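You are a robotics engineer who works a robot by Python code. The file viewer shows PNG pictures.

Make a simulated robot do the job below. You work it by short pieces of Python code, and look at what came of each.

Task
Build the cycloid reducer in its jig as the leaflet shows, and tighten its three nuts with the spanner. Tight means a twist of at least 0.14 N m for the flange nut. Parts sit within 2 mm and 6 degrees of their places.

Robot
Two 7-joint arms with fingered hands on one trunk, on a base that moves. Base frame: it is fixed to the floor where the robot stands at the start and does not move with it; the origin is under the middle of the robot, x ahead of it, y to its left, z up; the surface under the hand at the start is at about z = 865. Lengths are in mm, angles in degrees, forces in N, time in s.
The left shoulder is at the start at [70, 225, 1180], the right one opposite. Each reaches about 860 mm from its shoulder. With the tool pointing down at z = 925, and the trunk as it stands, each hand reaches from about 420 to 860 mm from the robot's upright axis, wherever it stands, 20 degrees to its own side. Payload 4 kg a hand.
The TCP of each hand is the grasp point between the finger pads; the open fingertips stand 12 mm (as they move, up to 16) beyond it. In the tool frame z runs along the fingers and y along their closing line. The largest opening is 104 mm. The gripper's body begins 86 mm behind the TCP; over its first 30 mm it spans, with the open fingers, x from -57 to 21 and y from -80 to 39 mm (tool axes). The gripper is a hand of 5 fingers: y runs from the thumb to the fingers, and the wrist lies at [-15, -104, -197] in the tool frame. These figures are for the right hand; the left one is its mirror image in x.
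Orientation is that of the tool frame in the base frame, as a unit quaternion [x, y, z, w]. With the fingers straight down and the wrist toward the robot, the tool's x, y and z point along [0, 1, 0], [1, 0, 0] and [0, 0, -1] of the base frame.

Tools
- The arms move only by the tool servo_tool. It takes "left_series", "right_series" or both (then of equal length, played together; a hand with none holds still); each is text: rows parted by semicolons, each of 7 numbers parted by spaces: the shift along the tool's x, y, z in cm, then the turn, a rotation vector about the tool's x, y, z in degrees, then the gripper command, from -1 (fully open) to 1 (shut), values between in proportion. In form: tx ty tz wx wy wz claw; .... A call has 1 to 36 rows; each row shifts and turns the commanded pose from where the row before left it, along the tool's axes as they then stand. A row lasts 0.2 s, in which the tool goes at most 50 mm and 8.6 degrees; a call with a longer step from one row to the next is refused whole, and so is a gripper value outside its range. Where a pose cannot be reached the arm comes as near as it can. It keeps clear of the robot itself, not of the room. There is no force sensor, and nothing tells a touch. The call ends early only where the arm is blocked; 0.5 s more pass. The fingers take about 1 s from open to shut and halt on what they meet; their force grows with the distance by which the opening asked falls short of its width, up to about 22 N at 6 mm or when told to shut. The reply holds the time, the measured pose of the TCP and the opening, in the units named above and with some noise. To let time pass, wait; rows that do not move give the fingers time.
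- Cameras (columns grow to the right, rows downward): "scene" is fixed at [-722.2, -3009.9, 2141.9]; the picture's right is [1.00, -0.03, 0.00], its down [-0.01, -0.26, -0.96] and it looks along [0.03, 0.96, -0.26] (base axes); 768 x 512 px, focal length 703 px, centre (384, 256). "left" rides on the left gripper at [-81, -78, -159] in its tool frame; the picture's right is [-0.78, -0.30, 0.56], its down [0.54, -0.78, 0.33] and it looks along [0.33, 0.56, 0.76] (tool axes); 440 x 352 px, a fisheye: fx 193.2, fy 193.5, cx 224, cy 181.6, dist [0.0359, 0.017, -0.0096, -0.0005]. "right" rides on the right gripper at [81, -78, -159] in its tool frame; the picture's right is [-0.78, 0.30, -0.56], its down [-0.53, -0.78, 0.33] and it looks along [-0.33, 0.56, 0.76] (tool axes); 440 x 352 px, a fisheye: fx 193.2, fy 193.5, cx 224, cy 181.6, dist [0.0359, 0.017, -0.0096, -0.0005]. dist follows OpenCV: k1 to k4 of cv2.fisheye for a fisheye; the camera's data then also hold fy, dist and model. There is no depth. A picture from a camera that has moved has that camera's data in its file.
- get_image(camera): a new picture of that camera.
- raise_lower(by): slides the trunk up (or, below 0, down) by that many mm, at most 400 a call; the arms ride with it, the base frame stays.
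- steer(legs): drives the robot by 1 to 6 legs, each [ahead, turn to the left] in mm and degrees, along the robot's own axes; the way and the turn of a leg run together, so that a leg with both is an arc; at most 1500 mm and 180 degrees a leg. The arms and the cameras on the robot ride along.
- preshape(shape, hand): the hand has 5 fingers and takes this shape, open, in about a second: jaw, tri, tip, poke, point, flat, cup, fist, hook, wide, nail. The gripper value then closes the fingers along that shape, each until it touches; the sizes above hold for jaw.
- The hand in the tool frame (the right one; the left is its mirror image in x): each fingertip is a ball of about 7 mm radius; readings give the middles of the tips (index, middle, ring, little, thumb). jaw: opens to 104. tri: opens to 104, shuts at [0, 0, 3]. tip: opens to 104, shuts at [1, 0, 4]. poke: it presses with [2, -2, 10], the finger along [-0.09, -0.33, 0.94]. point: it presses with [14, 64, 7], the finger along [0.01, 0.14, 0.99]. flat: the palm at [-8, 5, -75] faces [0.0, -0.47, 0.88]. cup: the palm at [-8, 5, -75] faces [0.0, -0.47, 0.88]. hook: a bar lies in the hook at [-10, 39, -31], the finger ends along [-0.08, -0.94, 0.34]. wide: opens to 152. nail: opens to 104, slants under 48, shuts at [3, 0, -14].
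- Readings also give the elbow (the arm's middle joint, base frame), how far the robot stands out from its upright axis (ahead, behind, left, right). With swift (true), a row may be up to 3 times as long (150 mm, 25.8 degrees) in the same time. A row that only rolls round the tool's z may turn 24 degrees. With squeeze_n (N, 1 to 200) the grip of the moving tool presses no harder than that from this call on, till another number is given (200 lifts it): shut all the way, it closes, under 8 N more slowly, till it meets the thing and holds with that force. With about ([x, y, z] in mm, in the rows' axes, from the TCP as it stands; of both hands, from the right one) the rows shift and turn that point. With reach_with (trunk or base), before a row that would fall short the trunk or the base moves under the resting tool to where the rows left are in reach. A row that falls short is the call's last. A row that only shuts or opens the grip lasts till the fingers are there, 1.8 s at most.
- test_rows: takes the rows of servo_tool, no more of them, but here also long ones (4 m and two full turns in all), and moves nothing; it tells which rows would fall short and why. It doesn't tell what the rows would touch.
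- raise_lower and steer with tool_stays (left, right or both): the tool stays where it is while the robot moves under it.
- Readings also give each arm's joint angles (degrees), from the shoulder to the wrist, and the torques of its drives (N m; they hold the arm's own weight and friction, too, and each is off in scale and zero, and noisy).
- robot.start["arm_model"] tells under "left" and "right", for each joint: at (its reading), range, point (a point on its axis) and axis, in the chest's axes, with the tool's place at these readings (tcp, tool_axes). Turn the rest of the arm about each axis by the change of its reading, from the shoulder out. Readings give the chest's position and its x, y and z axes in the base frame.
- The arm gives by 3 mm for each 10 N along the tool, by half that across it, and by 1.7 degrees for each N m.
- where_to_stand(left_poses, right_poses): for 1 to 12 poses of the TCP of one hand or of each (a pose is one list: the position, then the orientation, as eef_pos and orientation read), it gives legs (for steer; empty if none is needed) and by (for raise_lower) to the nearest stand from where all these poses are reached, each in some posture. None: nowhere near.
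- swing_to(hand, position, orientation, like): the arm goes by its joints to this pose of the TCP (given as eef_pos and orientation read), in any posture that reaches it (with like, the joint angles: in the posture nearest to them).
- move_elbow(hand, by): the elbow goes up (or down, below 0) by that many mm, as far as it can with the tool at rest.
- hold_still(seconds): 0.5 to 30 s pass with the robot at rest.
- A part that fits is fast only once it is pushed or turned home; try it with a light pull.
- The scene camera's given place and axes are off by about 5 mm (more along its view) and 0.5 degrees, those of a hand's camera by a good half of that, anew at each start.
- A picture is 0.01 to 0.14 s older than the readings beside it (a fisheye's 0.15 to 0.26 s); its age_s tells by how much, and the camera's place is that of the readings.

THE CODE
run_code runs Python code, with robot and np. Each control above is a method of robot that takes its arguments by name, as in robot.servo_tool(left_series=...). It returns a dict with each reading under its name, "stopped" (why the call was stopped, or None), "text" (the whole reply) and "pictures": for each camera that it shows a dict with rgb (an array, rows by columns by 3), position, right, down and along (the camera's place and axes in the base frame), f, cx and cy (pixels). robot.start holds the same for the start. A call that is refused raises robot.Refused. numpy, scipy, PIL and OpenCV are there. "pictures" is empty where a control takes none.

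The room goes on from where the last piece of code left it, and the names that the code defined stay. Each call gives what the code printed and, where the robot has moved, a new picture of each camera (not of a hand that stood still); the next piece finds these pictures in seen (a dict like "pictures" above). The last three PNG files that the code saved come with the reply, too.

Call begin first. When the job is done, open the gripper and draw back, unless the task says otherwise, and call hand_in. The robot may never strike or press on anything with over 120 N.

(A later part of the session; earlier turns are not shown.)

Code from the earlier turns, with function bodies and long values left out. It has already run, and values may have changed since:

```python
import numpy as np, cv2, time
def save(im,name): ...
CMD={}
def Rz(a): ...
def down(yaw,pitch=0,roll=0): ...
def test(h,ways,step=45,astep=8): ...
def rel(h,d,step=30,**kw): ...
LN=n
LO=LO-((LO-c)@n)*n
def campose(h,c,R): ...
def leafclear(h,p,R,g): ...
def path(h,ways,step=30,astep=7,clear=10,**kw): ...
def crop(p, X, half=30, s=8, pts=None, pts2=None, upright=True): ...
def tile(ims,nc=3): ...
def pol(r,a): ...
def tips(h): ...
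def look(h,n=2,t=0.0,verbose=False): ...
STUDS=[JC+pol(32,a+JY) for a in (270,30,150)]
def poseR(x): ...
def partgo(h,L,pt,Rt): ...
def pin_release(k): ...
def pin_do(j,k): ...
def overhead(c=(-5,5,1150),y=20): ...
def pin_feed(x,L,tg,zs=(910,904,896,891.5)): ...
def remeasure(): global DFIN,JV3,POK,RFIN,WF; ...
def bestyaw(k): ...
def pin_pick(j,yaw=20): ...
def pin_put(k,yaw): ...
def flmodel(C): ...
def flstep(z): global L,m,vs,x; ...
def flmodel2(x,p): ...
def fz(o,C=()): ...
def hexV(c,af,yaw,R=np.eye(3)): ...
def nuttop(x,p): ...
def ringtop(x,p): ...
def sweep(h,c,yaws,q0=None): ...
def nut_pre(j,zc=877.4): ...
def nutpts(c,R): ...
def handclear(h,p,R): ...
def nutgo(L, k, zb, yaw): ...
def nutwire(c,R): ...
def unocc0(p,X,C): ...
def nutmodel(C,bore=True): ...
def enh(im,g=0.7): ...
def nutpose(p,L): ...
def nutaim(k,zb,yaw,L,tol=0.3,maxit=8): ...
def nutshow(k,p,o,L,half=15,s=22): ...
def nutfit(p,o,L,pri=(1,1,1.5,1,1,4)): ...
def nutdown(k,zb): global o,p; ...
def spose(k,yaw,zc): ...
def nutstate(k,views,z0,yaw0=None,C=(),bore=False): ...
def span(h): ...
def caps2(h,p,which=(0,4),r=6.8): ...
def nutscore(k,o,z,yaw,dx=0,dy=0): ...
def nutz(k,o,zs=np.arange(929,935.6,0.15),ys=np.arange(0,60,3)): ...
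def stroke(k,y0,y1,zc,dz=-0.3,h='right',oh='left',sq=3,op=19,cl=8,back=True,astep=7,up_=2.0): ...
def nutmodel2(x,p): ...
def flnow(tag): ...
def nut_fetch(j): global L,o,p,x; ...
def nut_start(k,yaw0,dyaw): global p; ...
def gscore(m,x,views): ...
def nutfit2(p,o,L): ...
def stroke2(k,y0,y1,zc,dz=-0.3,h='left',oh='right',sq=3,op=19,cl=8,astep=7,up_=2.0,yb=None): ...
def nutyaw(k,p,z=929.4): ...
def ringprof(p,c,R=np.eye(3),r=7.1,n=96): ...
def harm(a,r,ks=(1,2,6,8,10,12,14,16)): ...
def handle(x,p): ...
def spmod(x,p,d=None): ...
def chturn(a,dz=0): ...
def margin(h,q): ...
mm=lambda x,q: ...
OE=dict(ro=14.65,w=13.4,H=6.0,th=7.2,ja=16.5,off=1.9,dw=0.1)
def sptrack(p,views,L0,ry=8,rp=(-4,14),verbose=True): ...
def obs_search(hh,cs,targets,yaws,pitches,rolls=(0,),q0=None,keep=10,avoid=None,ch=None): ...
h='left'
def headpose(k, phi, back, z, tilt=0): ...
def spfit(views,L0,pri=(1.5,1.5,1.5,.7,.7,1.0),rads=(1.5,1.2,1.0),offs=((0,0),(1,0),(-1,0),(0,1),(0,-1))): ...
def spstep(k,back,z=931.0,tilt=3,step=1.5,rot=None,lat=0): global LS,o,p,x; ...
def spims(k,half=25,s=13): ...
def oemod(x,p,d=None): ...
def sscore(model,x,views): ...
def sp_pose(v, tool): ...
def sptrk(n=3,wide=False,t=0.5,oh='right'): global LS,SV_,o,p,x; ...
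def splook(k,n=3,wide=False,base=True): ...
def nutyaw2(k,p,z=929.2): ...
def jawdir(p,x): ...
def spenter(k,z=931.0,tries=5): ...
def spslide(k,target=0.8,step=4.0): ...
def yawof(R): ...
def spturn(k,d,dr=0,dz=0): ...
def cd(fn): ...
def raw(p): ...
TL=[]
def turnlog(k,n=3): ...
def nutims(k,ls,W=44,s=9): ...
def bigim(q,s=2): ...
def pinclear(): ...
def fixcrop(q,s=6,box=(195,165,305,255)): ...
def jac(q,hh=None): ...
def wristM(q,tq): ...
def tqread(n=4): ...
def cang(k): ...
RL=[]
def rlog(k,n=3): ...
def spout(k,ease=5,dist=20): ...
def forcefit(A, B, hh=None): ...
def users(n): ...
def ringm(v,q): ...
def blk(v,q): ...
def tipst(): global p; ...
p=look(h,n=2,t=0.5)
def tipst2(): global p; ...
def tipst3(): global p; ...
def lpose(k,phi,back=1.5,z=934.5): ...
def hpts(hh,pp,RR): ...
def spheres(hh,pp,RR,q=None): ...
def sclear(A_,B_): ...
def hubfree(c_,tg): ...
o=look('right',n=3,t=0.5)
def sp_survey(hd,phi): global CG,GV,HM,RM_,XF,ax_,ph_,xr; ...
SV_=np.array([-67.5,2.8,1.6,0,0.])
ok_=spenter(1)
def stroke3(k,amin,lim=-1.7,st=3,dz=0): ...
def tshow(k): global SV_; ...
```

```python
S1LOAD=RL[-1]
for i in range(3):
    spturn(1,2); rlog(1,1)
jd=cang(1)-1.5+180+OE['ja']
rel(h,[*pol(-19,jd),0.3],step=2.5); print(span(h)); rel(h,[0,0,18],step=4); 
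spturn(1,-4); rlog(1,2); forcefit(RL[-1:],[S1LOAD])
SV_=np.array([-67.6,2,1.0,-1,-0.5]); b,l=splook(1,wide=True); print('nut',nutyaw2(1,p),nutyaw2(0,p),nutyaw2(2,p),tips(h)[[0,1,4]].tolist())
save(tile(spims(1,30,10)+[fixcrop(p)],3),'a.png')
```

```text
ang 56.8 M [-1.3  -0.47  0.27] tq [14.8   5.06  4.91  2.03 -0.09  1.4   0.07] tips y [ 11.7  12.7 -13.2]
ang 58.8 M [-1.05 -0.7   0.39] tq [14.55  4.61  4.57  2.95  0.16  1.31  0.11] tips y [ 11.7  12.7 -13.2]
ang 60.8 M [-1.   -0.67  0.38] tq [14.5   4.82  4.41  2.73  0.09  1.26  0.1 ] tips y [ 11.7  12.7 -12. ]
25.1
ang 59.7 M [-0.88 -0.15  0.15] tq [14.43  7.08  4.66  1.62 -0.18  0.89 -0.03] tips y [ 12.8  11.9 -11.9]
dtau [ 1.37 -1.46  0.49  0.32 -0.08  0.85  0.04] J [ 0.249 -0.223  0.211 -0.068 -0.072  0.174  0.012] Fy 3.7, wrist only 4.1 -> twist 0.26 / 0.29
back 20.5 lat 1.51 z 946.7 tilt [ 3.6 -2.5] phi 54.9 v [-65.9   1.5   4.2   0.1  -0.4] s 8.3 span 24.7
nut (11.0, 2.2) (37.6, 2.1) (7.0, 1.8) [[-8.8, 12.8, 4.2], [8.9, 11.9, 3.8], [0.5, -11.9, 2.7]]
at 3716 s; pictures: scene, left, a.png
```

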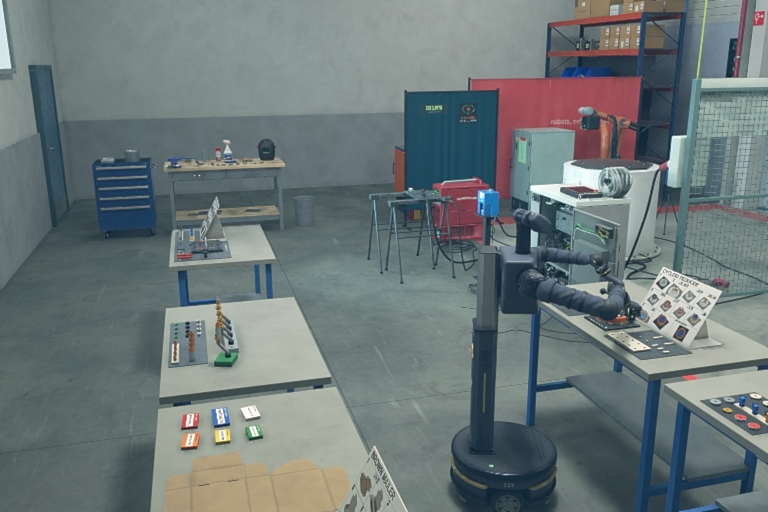

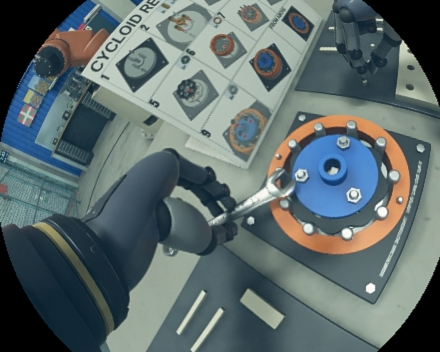

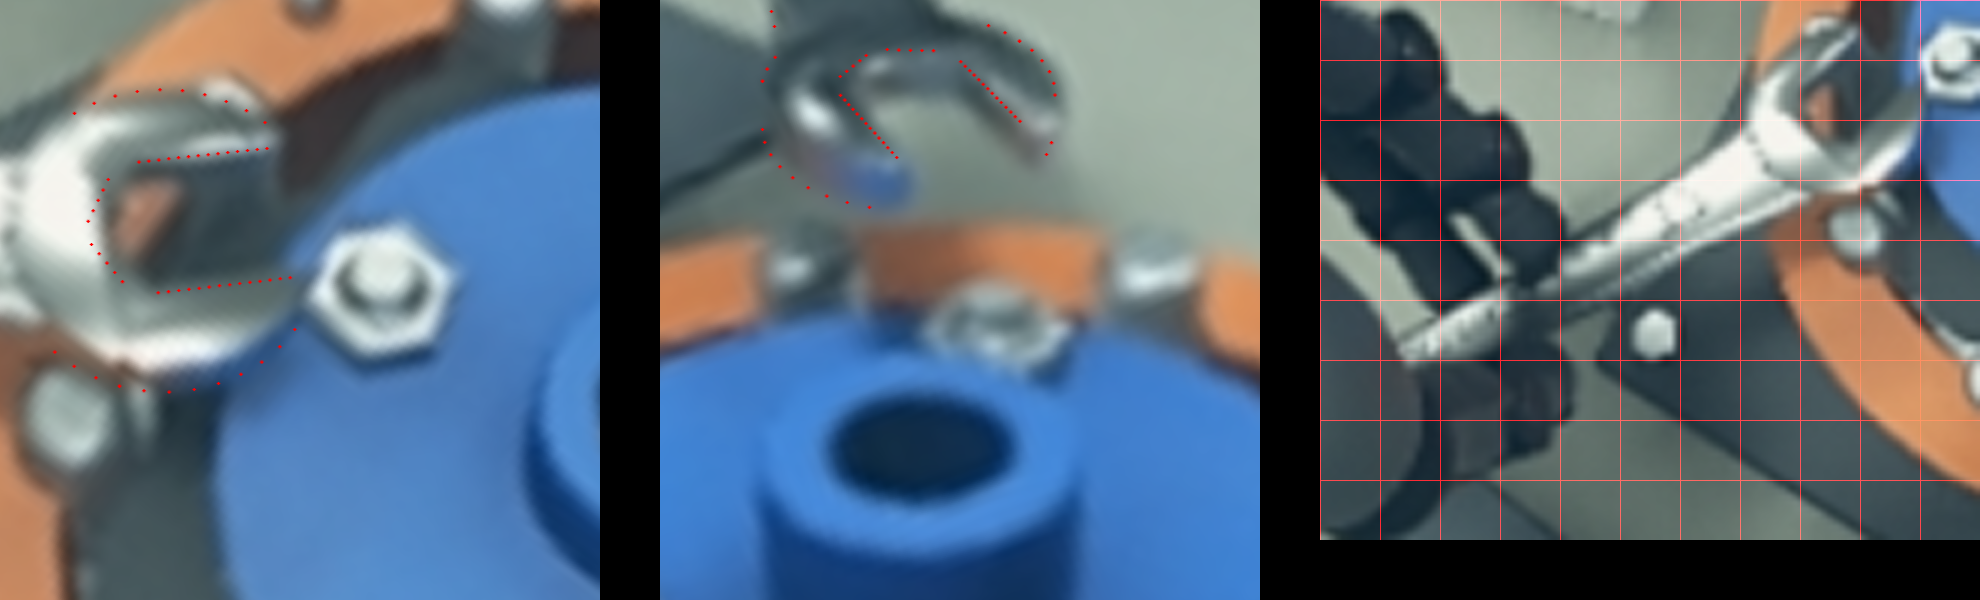

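```python
rel(h,[0,0,12],step=4)
R_o=down(20,-25,-20); OBS_S0=(campose('right',[-169,-135,990],R_o)[0],R_o)
path('right',[(CMD['right'][0]+[0,-30,25],None),(OBS_S0[0]+[0,0,30],R_o),OBS_S0],step=20,astep=5)
PHI=22.5; SV_=np.array([-67,1.5,3.2,0,-0.4]); a_,R_t=p['tool']; x=sp_pose(SV_,p['tool']); LS=(SV_[:3],R_t.T@poseR(x))
pt,Rt=headpose(0,PHI,22,952,4); pp_,RR_=partgo(h,LS,pt,Rt); print(pp_,np.round(RR_,3),yawof(RR_),leafclear(h,pp_,RR_,1))
path(h,[(np.r_[pp_[:2],CMD[h][0][2]],RR_,None,6),(pp_,RR_,None,4)],astep=3)
print(span(h)); b,l=splook(0,wide=True); print('nut',nutyaw2(0,p),nutyaw2(0,o),o['locinfo'])
save(tile(spims(0,30,10),2),'a.png')
```

```text
[ 74.312   0.596 956.302] [[ 0.922  0.387  0.023]
 [ 0.388 -0.922 -0.012]
 [ 0.017  0.02  -1.   ]] -67.22339776889889 43.608612293086914
26.200000000000003
back 21.0 lat 3.51 z 950.0 tilt [ 3.2 -4.8] phi 23.8 v [-67.6   3.6   5.2   1.   -0.8] s 9.3 span 26.2
nut (36.2, 2.3) (40.6, 3.0) pts 61 edges 228 med 0.09 in 0.95 d [-0.56  0.34 -0.39 -0.01  0.05 -0.04] sd [0.07 0.09 0.12]
at 3723 s; pictures: scene, right, left, a.png
```

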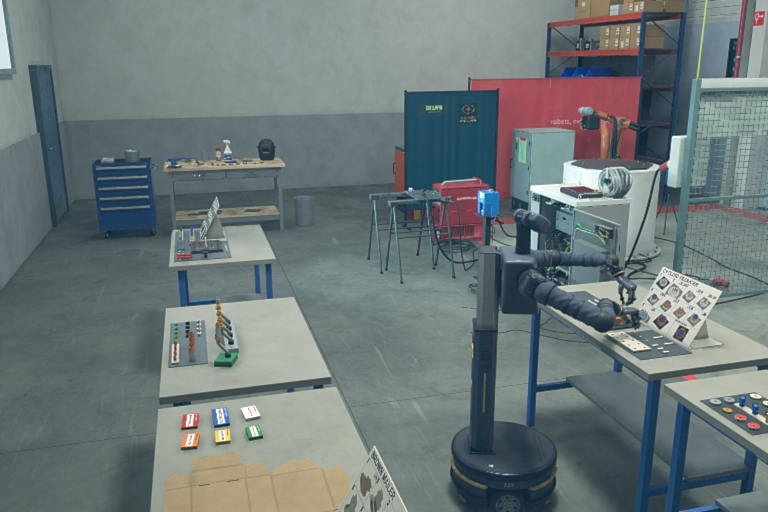

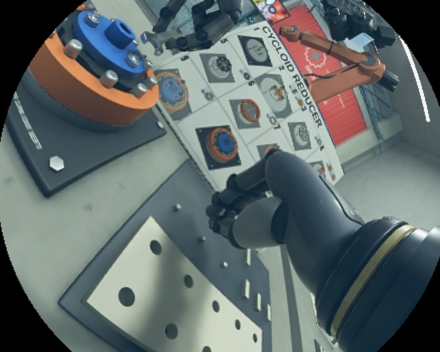

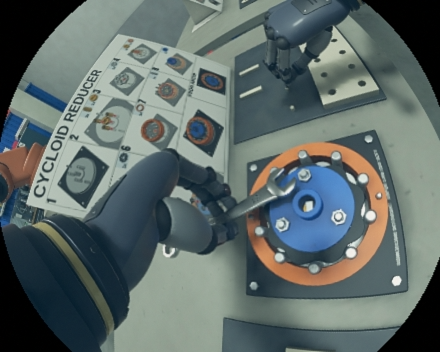

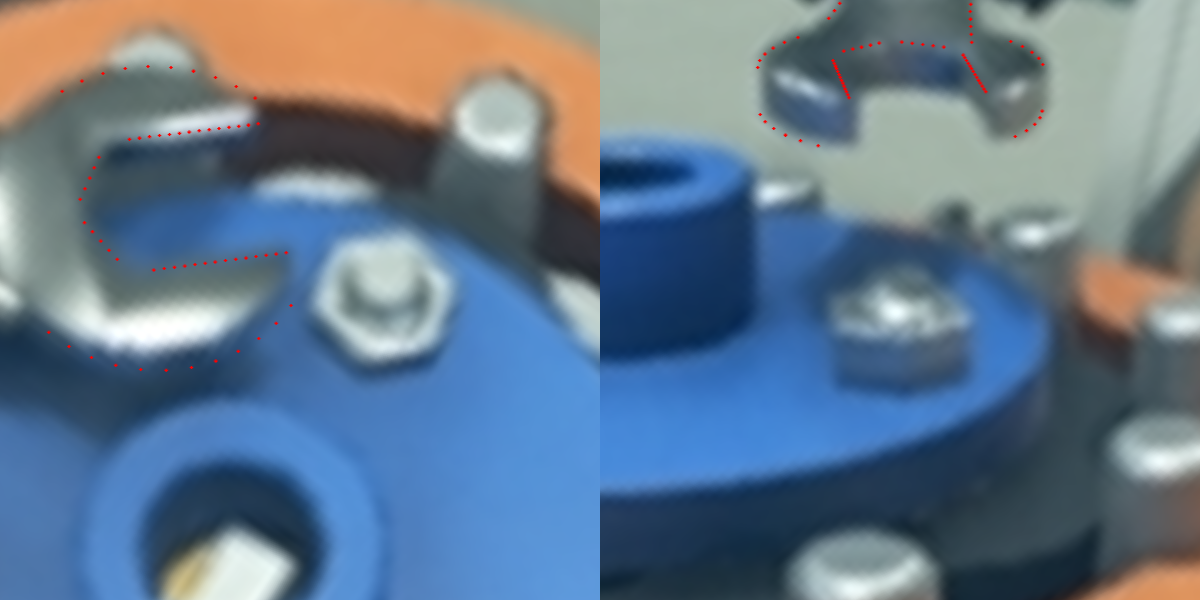

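```python
spstep(0,4,z=948,rot=True,step=3)
spstep(0,3.5,z=941,step=2)
b,l=spstep(0,3.5,z=937.3,step=1.5)
for i in range(4):
    if abs(l)<0.3 and 2.3<b<4.8 and abs(x[2]-937.3)<1: break
    b,l=spstep(0,3.5,z=937.3,step=1.5)
print(nutyaw2(0,p),jawdir(p,x))
save(tile(spims(0,25,13),2),'a.png')
```

```text
back 4.1 lat -4.28 z 950.3 tilt [ 2.5 -3. ] phi 21.1 v [-67.4   1.    2.8   1.3   0.2] s 7.1 span 25.3
back 4.3 lat 1.34 z 941.6 tilt [ 1.6 -3.1] phi 21.6 v [-66.9  -0.2   2.5   0.3   0.1] s 7.1 span 25.3
back 2.1 lat 0.71 z 936.0 tilt [ 3.8 -2.9] phi 23.0 v [-67.6   2.1   3.5   2.4  -0.5] s 8.3 span 25.3
back 7.3 lat 0.73 z 936.8 tilt [ 4.5 -4.1] phi 23.0 v [-63.9   1.5   4.8   2.6  -0. ] s 8.7 span 25.3
back 3.4 lat -0.74 z 938.2 tilt [ 3.8 -3.2] phi 22.1 v [-64.7   1.2   3.5   2.4  -0.6] s 8.2 span 25.3
back -0.1 lat 0.60 z 935.4 tilt [ 5.4 -3. ] phi 22.9 v [-67.2   2.4   4.2   3.9  -0.9] s 8.3 span 24.9
back 4.1 lat -0.26 z 938.6 tilt [ 5.1 -2.6] phi 22.7 v [-66.5   2.    3.6   3.7  -0.8] s 8.5 span 24.9
(34.8, 2.5) [36.1  5.6 -6. ]
at 3734 s; pictures: scene, left, a.png
```

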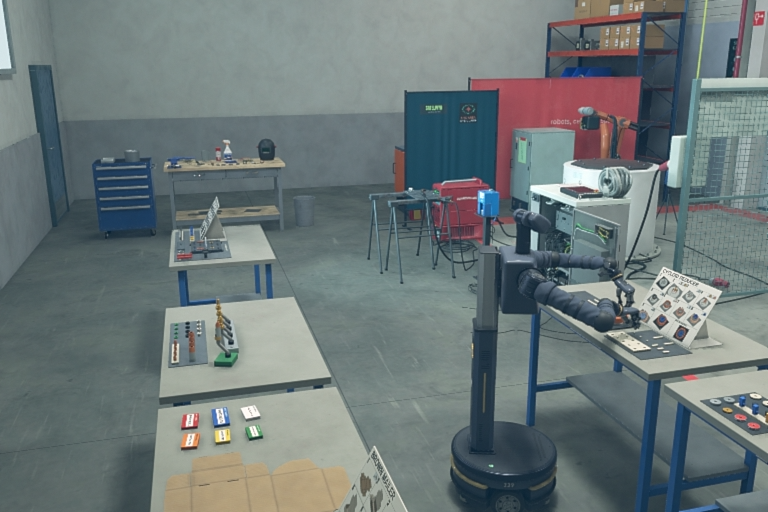

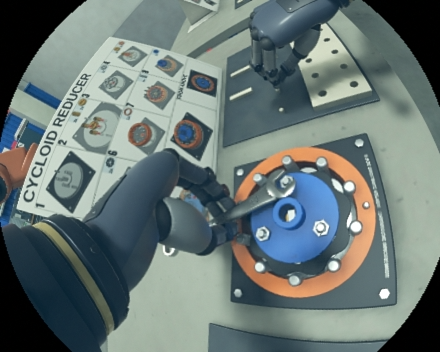

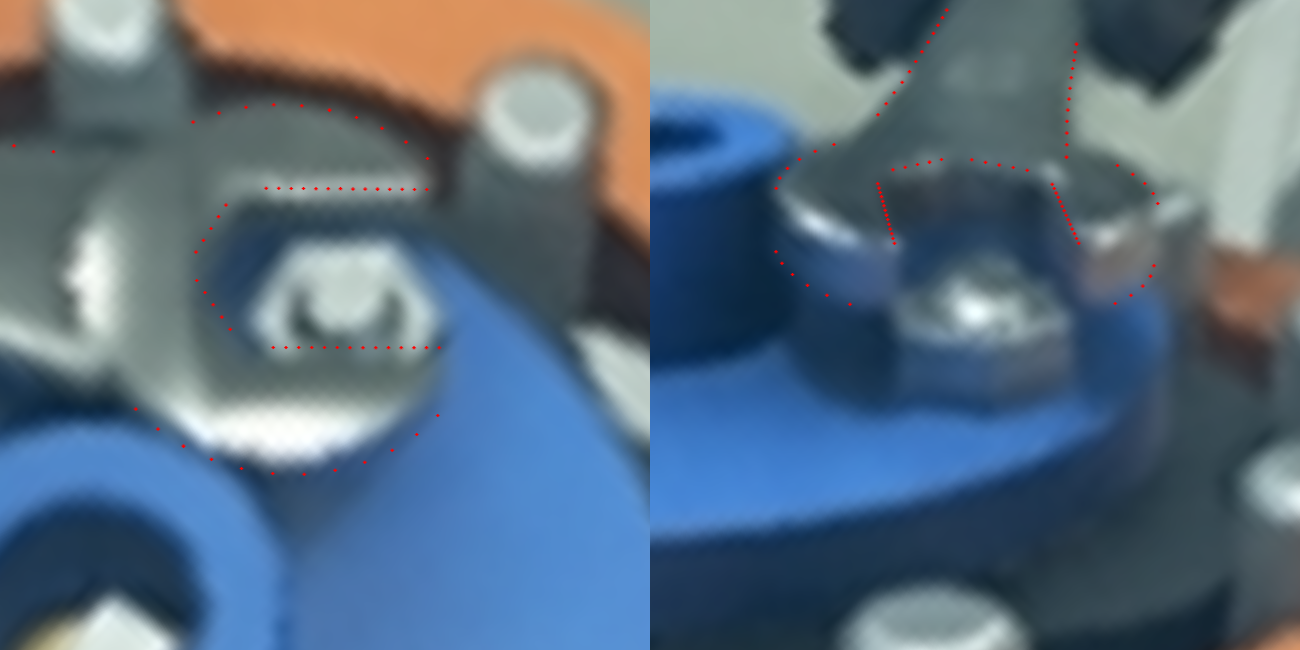

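```python
IM_=[]
for i in range(3):
    rel(h,[0,0,-2.6],step=1.3); b,l=splook(0); IM_+=spims(0,22,11)
print(pinclear())
save(tile(IM_[0::2]+IM_[1::2],3),'a.png')
```

```text
back 3.2 lat 0.45 z 936.5 tilt [ 4.8 -2.3] phi 22.9 v [-67.1   2.    3.2   3.5  -0.5] s 8.2 span 24.9
back 6.7 lat 1.02 z 935.0 tilt [ 3.5 -1.9] phi 22.7 v [-63.9   1.7   2.    2.5  -0.5] s 8.0 span 24.9
back 9.6 lat -1.88 z 934.4 tilt [ 2.  -1.7] phi 19.8 v [-61.5  -1.2   1.1   1.3  -0.5] s 6.0 span 24.9
(array([ 4.9, 21.6,  8.8]), array([932.7, 932.5, 933.9]))
at 3737 s; pictures: scene, left, a.png
```

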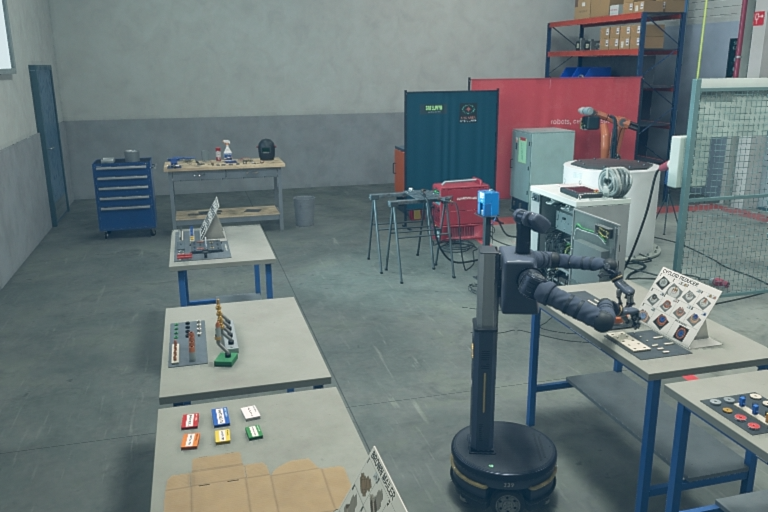

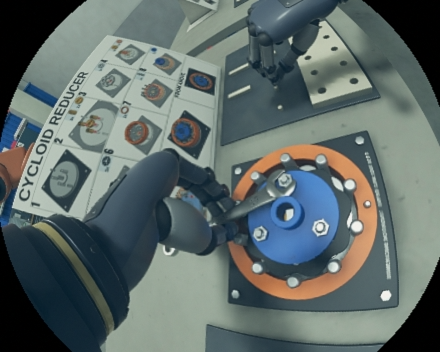

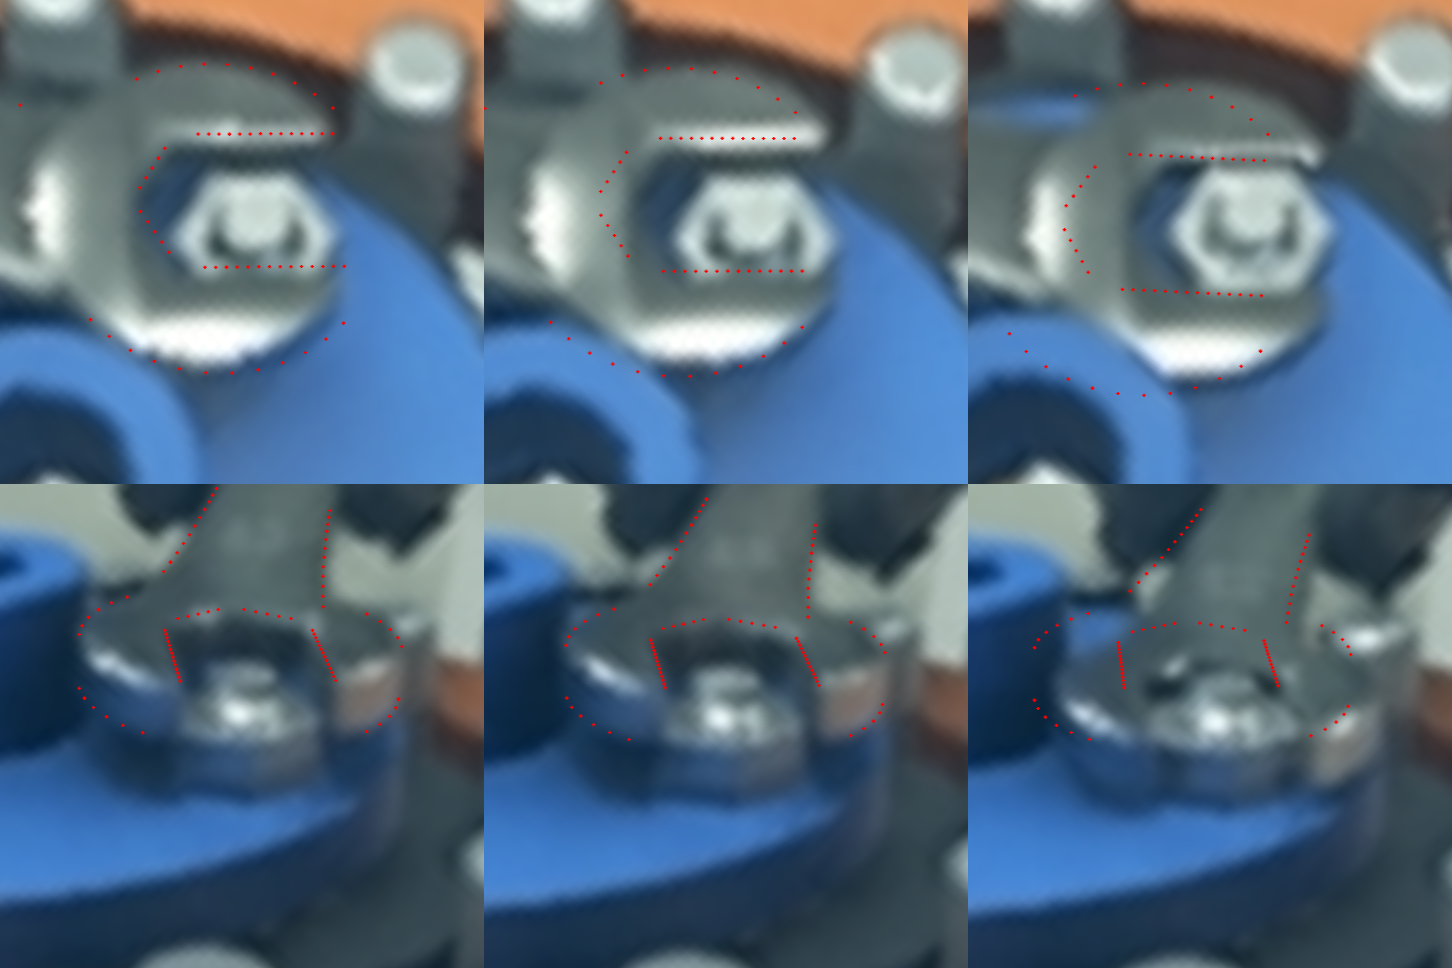

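```python
CMD[h]=p['tool']; a_,R_t=p['tool']; print('stud in tool',np.round(R_t.T@(np.r_[STUDS[0],929.3]-a_),1))
d_=-(R_t.T@(np.r_[STUDS[0],929.3]-a_))[0]-68.3
rel(h,[*pol(np.clip(d_,0,3),PHI+194.5),0],step=1.2)
p=look(h,n=2,t=0.5); CMD[h]=p['tool']
def tshow(k):
    global SV_
    SV_=np.array([-67.6,1.8,3.5,1,-0.5]); turnlog(k); a_,R_t=p['tool']; print('stud in tool',np.round(R_t.T@(np.r_[STUDS[k],929.3]-a_),1),pinclear())
    save(tile(nutims(k,TL[-2:],W=36,s=12)+[enh(crop(L['o'],np.r_[STUDS[k],929],24,9)) for L in TL[-2:]]+[fixcrop(L['p'],4) for L in TL[-2:]],2),'a.png')
tshow(0); N0=len(RL); rlog(0,2)
stroke3(0,0,lim=-1.65); tshow(0)
```

```text
stud in tool [-70.6   2.5   6. ]
back 2.7 lat 0.04 z 931.2 tilt [ 2.1 -4. ] phi 22.5 v [-66.2   1.3   3.7   0.5  -0.3] s 5.1 span 24.9
   cmd ang 24.5 act 24.5 | yaw cmd -67.2 act -67.2 | lag -0.02 | phi-ang -2.0 | jaw 36.1 nut (37.7, 1.9) tips y [ 11.7  12.1 -13.2] tq [16.76, 5.85, 4.39, 1.85, 0.18, 0.99, -0.07]
stud in tool [-68.9   1.9   5.6] (array([ 3.1, 19.8,  9.8]), array([932.3, 932.1, 933.5]))
ang 24.5 M [-1.03 -0.03  0.04] tq [16.55  5.38  4.7   2.22  0.22  1.   -0.02] tips y [ 11.7  12.1 -13.3]
ang 21.5 M [-0.98  0.05  0.04] tq [16.87  5.8   4.39  2.22  0.2   0.94 -0.06] tips y [ 11.7  12.1 -13.4]
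ang 18.5 M [-1.19  0.01 -0.  ] tq [16.84  4.57  4.54  2.42  0.36  1.1  -0.  ] tips y [ 11.7  12.1 -13.4]
ang 15.5 M [-1.18 -0.24  0.16] tq [16.8   4.38  4.31  2.81  0.68  0.94  0.02] tips y [ 11.6  10.8 -13.7]
ang 12.5 M [-1.17 -0.08 -0.03] tq [17.42  4.08  4.57  2.73  0.58  0.98  0.07] tips y [ 11.5  10.8 -13.7]
ang 9.5 M [-1.18 -0.04 -0.01] tq [17.58  4.35  4.28  2.76  0.63  0.95  0.04] tips y [ 11.5  10.8 -14.1]
ang 6.5 M [-1.16 -0.11  0.  ] tq [17.57  4.09  4.41  2.93  0.75  0.84  0.06] tips y [ 11.5  10.8 -14.1]
ang 3.5 M [-1.08 -0.23  0.07] tq [17.6   3.54  4.12  3.2   0.85  0.64  0.08] tips y [ 12.2  10.8 -13.6]
ang 0.5 M [-1.17  0.   -0.03] tq [17.87  3.32  4.13  2.88  0.78  0.82  0.02] tips y [ 11.9  11.  -13. ]
back 3.2 lat -2.83 z 929.2 tilt [ 0.5 -5.7] phi 356.4 v [-65.5  -1.    4.7   0.9  -0.2] s 5.6 span 24.9
   cmd ang 0.5 act 0.7 | yaw cmd -91.2 act -91.5 | lag 0.32 | phi-ang -4.1 | jaw 12.2 nut (17.5, 2.1) tips y [ 11.9  11.  -13. ] tq [17.75, 3.07, 4.41, 2.98, 0.81, 0.78, 0.05]
stud in tool [-68.    2.5   4.6] (array([24.3, 30.2, 11.1]), array([932.5, 931.6, 932.4]))
at 3757 s; pictures: scene, left, a.png
```

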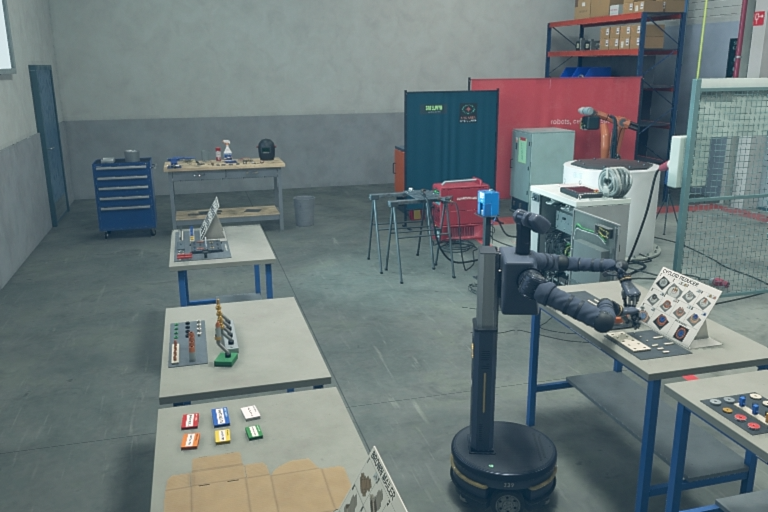

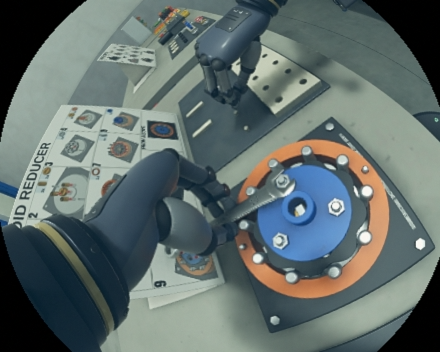

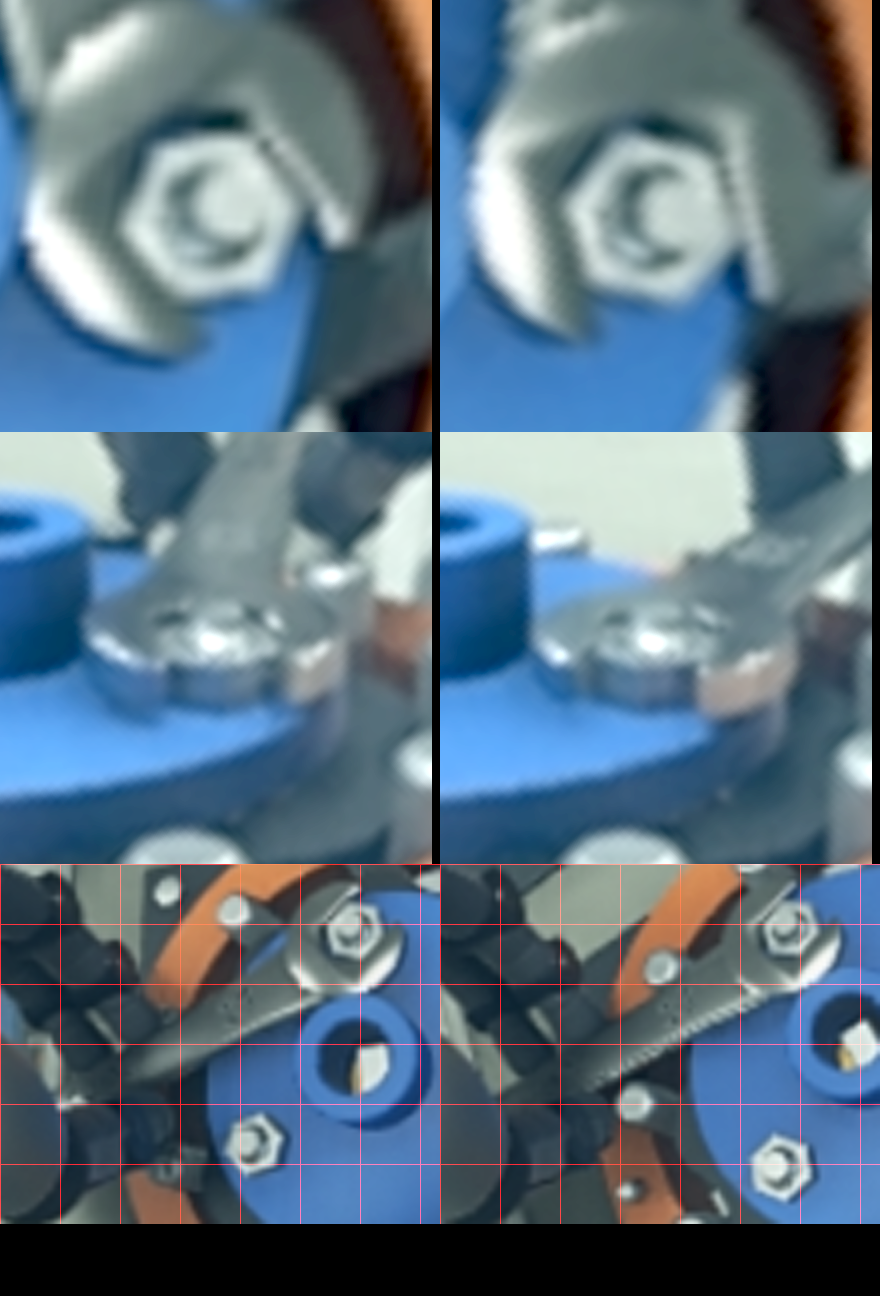

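```python
c,Rc=CMD[h]; S=np.r_[STUDS[0],0]
test(h,[(S+Rz(-d)@(c-S),Rz(-d)@Rc) for d in (10,20,30,40,50,60)])
r_=stroke3(0,-30,lim=-1.85); tshow(0); print(r_,p['r']['left_joint angles'])
```

```text
ang -2.5 M [-1.18 -0.07  0.01] tq [18.15  3.46  4.01  3.03  0.89  0.72  0.04] tips y [ 11.9  11.  -13. ]
ang -5.5 M [-1.1  -0.27  0.08] tq [18.22  2.44  3.8   3.1   1.02  0.44  0.1 ] tips y [ 12.   10.9 -13.6]
ang -8.5 M [-1.14 -0.31  0.1 ] tq [18.13  2.33  3.64  3.26  1.1   0.38  0.1 ] tips y [ 12.1  10.8 -14.1]
ang -11.5 M [-1.16 -0.01 -0.06] tq [18.72  2.96  3.87  3.32  0.96  0.62  0.06] tips y [ 12.1  10.8 -14.1]
ang -14.5 M [-1.17  0.18 -0.13] tq [18.87  3.04  3.66  2.97  0.92  0.74  0.  ] tips y [ 12.1  10.8 -14.1]
ang -17.5 M [-1.24  0.31 -0.18] tq [19.34  2.14  3.89  3.03  0.96  0.84 -0.04] tips y [ 12.1  10.8 -14.1]
ang -20.5 M [-1.15 -0.16  0.05] tq [18.98  1.86  3.52  3.37  1.12  0.26  0.06] tips y [ 10.8  10.8 -14.1]
ang -23.5 M [-1.21  0.19 -0.15] tq [19.77  1.63  3.76  3.08  1.07  0.6   0.01] tips y [ 10.8  10.8 -14.1]
ang -26.5 M [-1.09 -0.01  0.  ] tq [19.39  2.3   3.41  3.04  1.06  0.27  0.  ] tips y [ 10.8  10.8 -13.7]
ang -29.5 M [-1.15 -0.16  0.05] tq [19.42  1.75  3.26  3.16  1.16  0.1   0.06] tips y [ 10.8  10.8 -13.7]
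back 2.5 lat -1.62 z 933.6 tilt [-0.8 -2.6] phi 326.9 v [-65.4  -1.2   1.4   0.8   0.3] s 6.6 span 24.5
   cmd ang -29.5 act -30.3 | yaw cmd -121.2 act -121.1 | lag -0.88 | phi-ang -3.5 | jaw 40.4 nut (49.7, 2.0) tips y [ 10.8  10.8 -13.7] tq [19.38, 1.92, 3.43, 3.25, 1.15, 0.09, 0.07]
stud in tool [-67.5   0.8   5.7] (array([23.6, 40.6, 31.1]), array([932.5, 932.6, 933.5]))
False [74.4, 28.3, -66.7, 56.8, 107.1, -85.6, -77.5]
at 3776 s; pictures: scene, left, a.png
```

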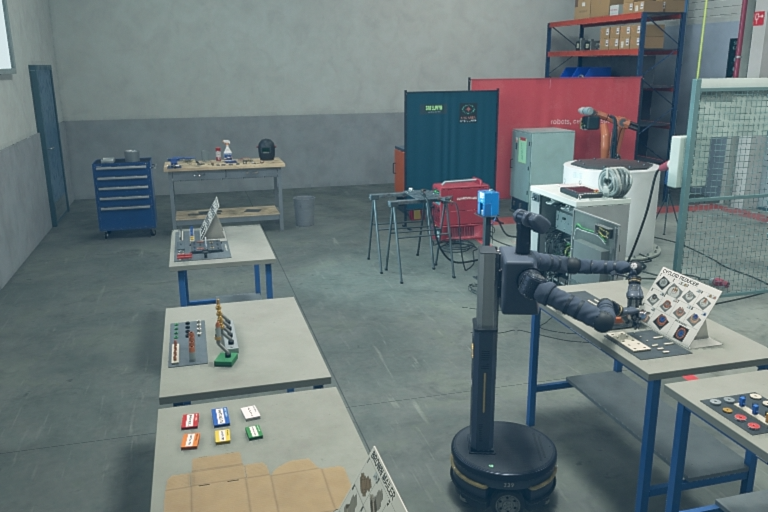

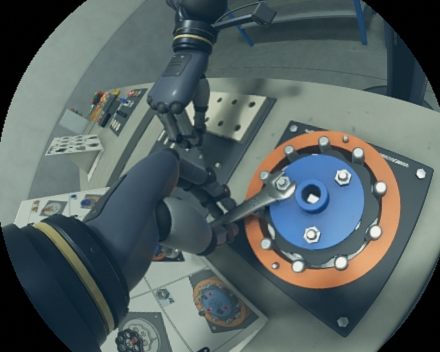

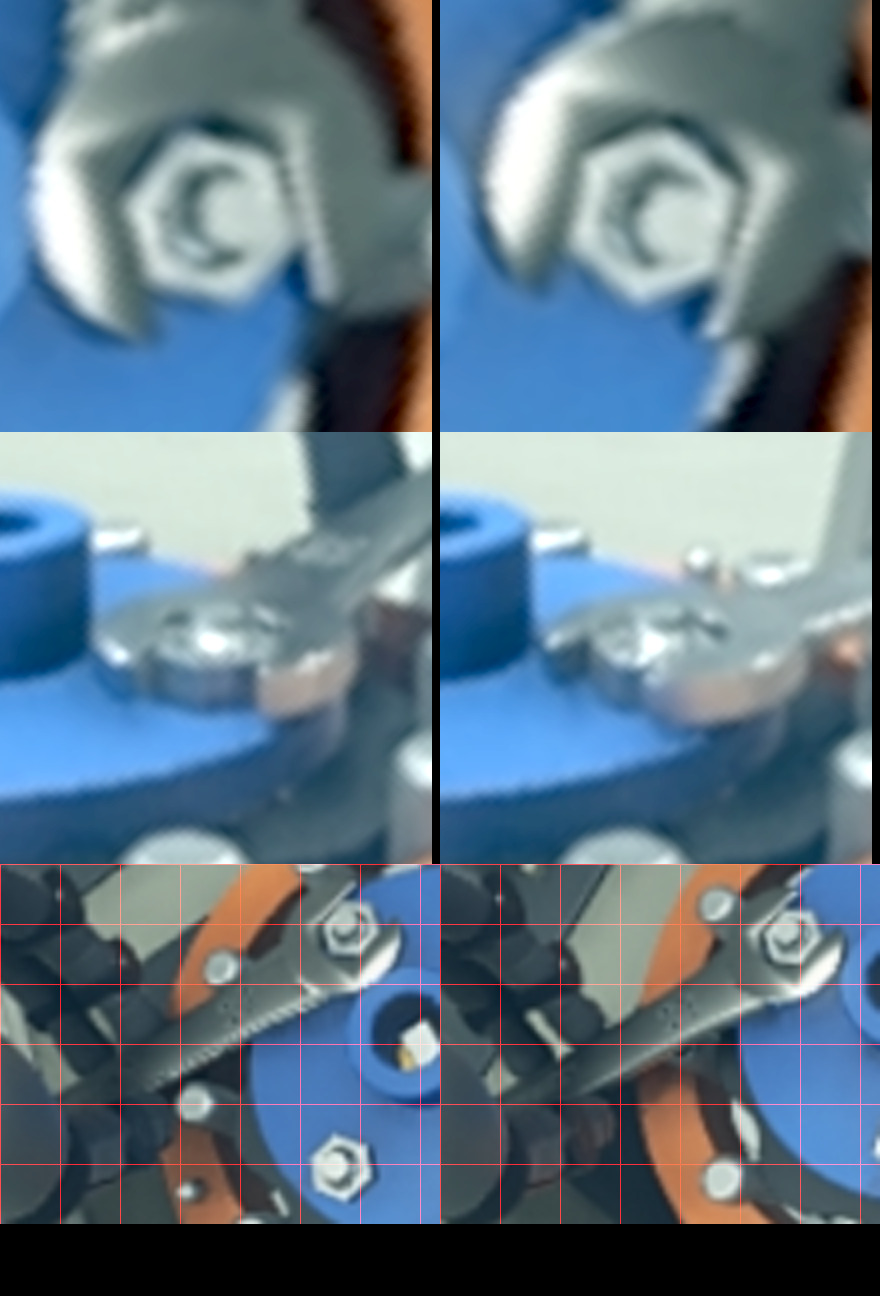

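```python
c,Rc=CMD[h]; S=np.r_[STUDS[0],0]
t_=test(h,[(S+Rz(-d)@(c-S),Rz(-d)@Rc) for d in (10,20,30,36)]); print(t_[:300])
print([sclear(spheres('left',S+Rz(-d)@(c-S),Rz(-d)@Rc),spheres('right',*CMD['right'])) for d in (0,20,36)])
if 'every row is in reach' in t_:
    r_=stroke3(0,-63,lim=-1.85); tshow(0); print(r_,p['r']['left_joint angles'])
```

```text
every row is in reach
left fingertips at the last pose, as now bent (base frame): [[549.0, 232.0, 932.0], [559.0, 218.0, 933.0], [581.0, 216.0, 1002.0], [590.0, 208.0, 1007.0], [575.0, 239.0, 933.0]]
[88.8101939149779, 64.02329225530391, 46.33309482952794]
ang -32.5 M [-1.15 -0.33  0.18] tq [19.57  1.29  2.82  3.51  1.2  -0.18  0.06] tips y [ 10.8  10.8 -13.7]
ang -35.5 M [-1.17 -0.65  0.3 ] tq [19.31  1.21  2.89  3.52  1.25 -0.56  0.15] tips y [ 10.8  10.8 -13.7]
ang -38.5 M [-1.21 -0.59  0.28] tq [19.6   1.2   2.76  3.52  1.25 -0.56  0.14] tips y [ 10.8  10.8 -13.9]
ang -41.5 M [-1.22 -0.27  0.16] tq [19.87  1.1   3.02  3.55  1.23 -0.29  0.04] tips y [ 10.8  10.8 -13.9]
ang -44.5 M [-1.26 -0.26  0.12] tq [19.87  0.87  2.88  3.49  1.25 -0.31  0.06] tips y [ 10.9  10.8 -13.9]
ang -47.5 M [-1.24 -0.41  0.21] tq [19.97  0.92  2.59  3.28  1.19 -0.54  0.08] tips y [ 11.   10.8 -13.9]
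ang -50.5 M [-1.32 -0.36  0.19] tq [19.92  0.74  2.53  3.3   1.24 -0.55  0.07] tips y [ 11.   10.8 -13.9]
ang -53.5 M [-1.35 -0.64  0.36] tq [19.57  0.36  2.23  3.2   1.18 -0.94  0.1 ] tips y [ 10.8  10.8 -13.9]
ang -56.5 M [-1.36 -0.51  0.26] tq [20.15  0.51  2.41  3.2   1.16 -0.83  0.1 ] tips y [ 10.8  10.8 -13.9]
ang -59.5 M [-1.41 -0.2   0.1 ] tq [20.08  0.08  2.35  3.39  1.27 -0.56  0.04] tips y [ 10.8  10.8 -13.9]
ang -62.5 M [-1.51 -0.35  0.19] tq [19.81  0.02  2.11  3.45  1.27 -0.81  0.06] tips y [ 10.8  10.8 -13.8]
back 2.4 lat -1.38 z 933.1 tilt [-3.4 -2.2] phi 294.9 v [-64.8  -0.5   2.7   0.6   0.7] s 6.1 span 24.6
   cmd ang -62.5 act -62.9 | yaw cmd -154.2 act -154.2 | lag -0.45 | phi-ang -2.6 | jaw 7.6 nut (16.3, 2.2) tips y [ 10.8  10.8 -13.8] tq [19.64, 0.05, 2.37, 3.29, 1.25, -0.79, 0.05]
stud in tool [-66.9   1.3   6.5] (array([33.9, 51.2, 39.1]), array([933.1, 933.6, 934.6]))
False [78.4, 14.4, -68.7, 40.4, 105.5, -104.8, -106.6]
at 3798 s; pictures: scene, left, a.png
```

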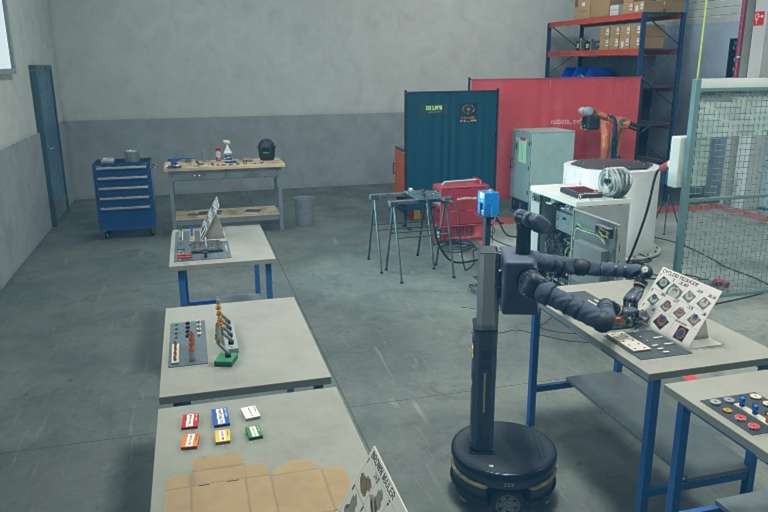

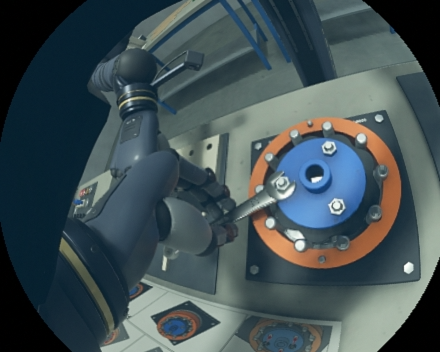

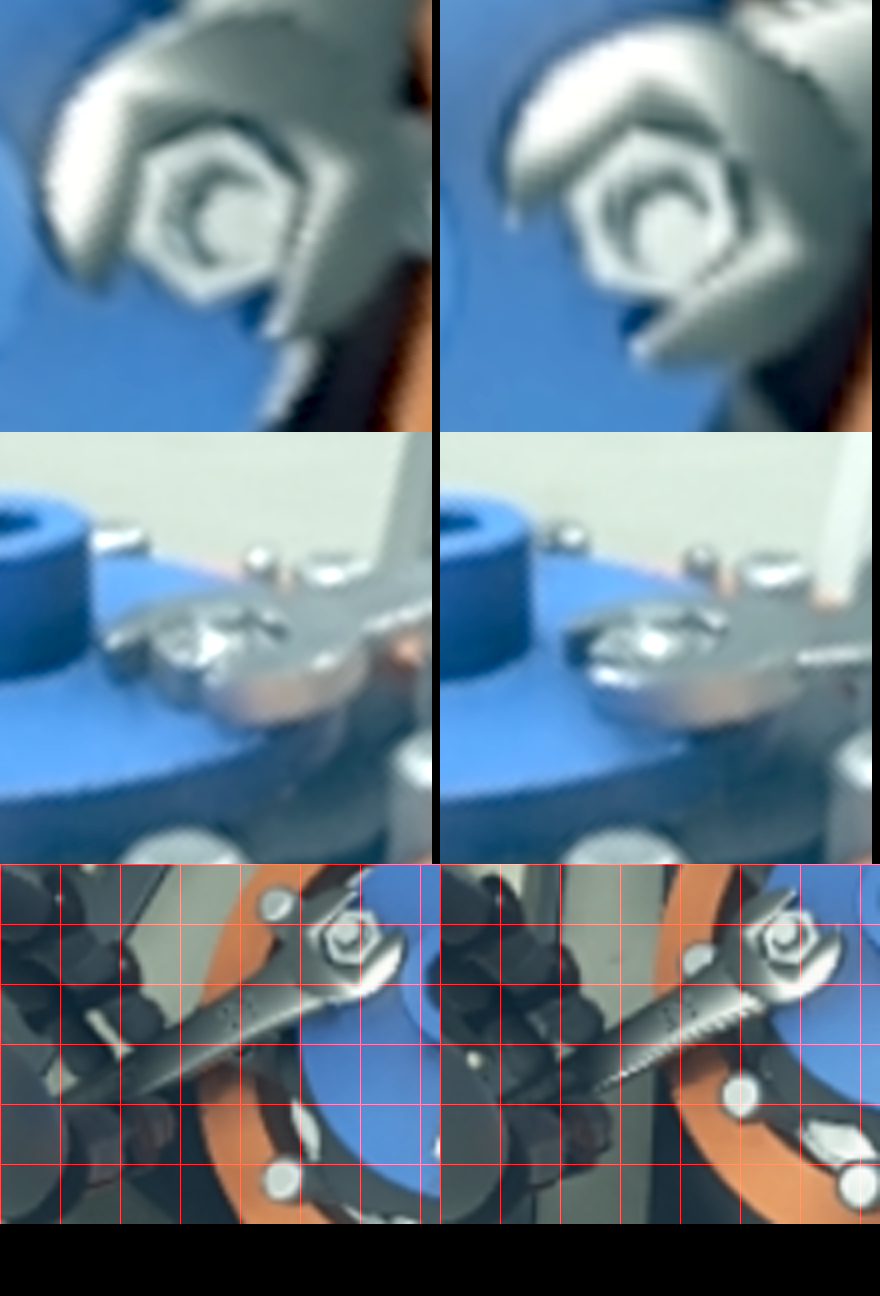

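```python
S0LOAD=RL[-1]
for i in range(3):
    spturn(0,2)
jd=cang(0)-1.5+180+OE['ja']
rel(h,[*pol(-18,jd),0.3],step=2.5); print(span(h)); rel(h,[0,0,17],step=4); rel(h,[*pol(15,jd),0],step=4)
spturn(0,-4); rlog(0,2); forcefit(RL[-1:],[S0LOAD])
print(LO,LN)
def tailclear(pp,RR,dz=0):
    t_=pp+RR@np.array([93,0,-3.])+[0,0,dz]; return abs((t_-LO)@LN)-4
c,Rc=CMD[h]; S=np.r_[STUDS[0],0]; d0=3.5-cang(0)
ways=[(S+Rz(d)@(c-S),Rz(d)@Rc) for d in np.linspace(d0/14,d0,14)]
print([round(tailclear(*w)) for w in ways], tailclear(*ways[-1],dz=-17))
assert min(tailclear(*w) for w in ways)>10
path(h,ways,step=8,astep=4)
SV_=np.array([-67.6,1.5,4.5,1,-0.3]); PHI=2.0; b,l=splook(0,wide=True); print('nut',nutyaw2(0,p),nutyaw2(0,o))
save(tile(spims(0,30,10)+[fixcrop(p)],3),'a.png')
```

```text
25.700000000000003
ang -60.0 M [-0.7  -0.01  0.07] tq [20.66  2.76  2.05  2.51  0.66 -0.22 -0.05] tips y [ 4.3  4.  -4.2]
dtau [-0.85 -2.74  0.06  0.94  0.62 -0.59  0.11] J [-0.164 -0.474  0.037  0.219  0.182 -0.048  0.012] Fy 4.1, wrist only 4.1 -> twist 0.28 / 0.28
[133.554   9.954 869.878] [-0.857 -0.006  0.515]
[83, 74, 65, 57, 50, 43, 37, 32, 28, 24, 22, 20, 19, 19] 10.021646526369272
back -3.2 lat 1.08 z 946.6 tilt [ 1.1 -7.2] phi 3.9 v [-71.4   4.4   7.8   0.7   0.1] s 4.9 span 8.5
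nut (16.3, 2.2) (20.4, 3.0)
at 3813 s; pictures: scene, left, a.png
```

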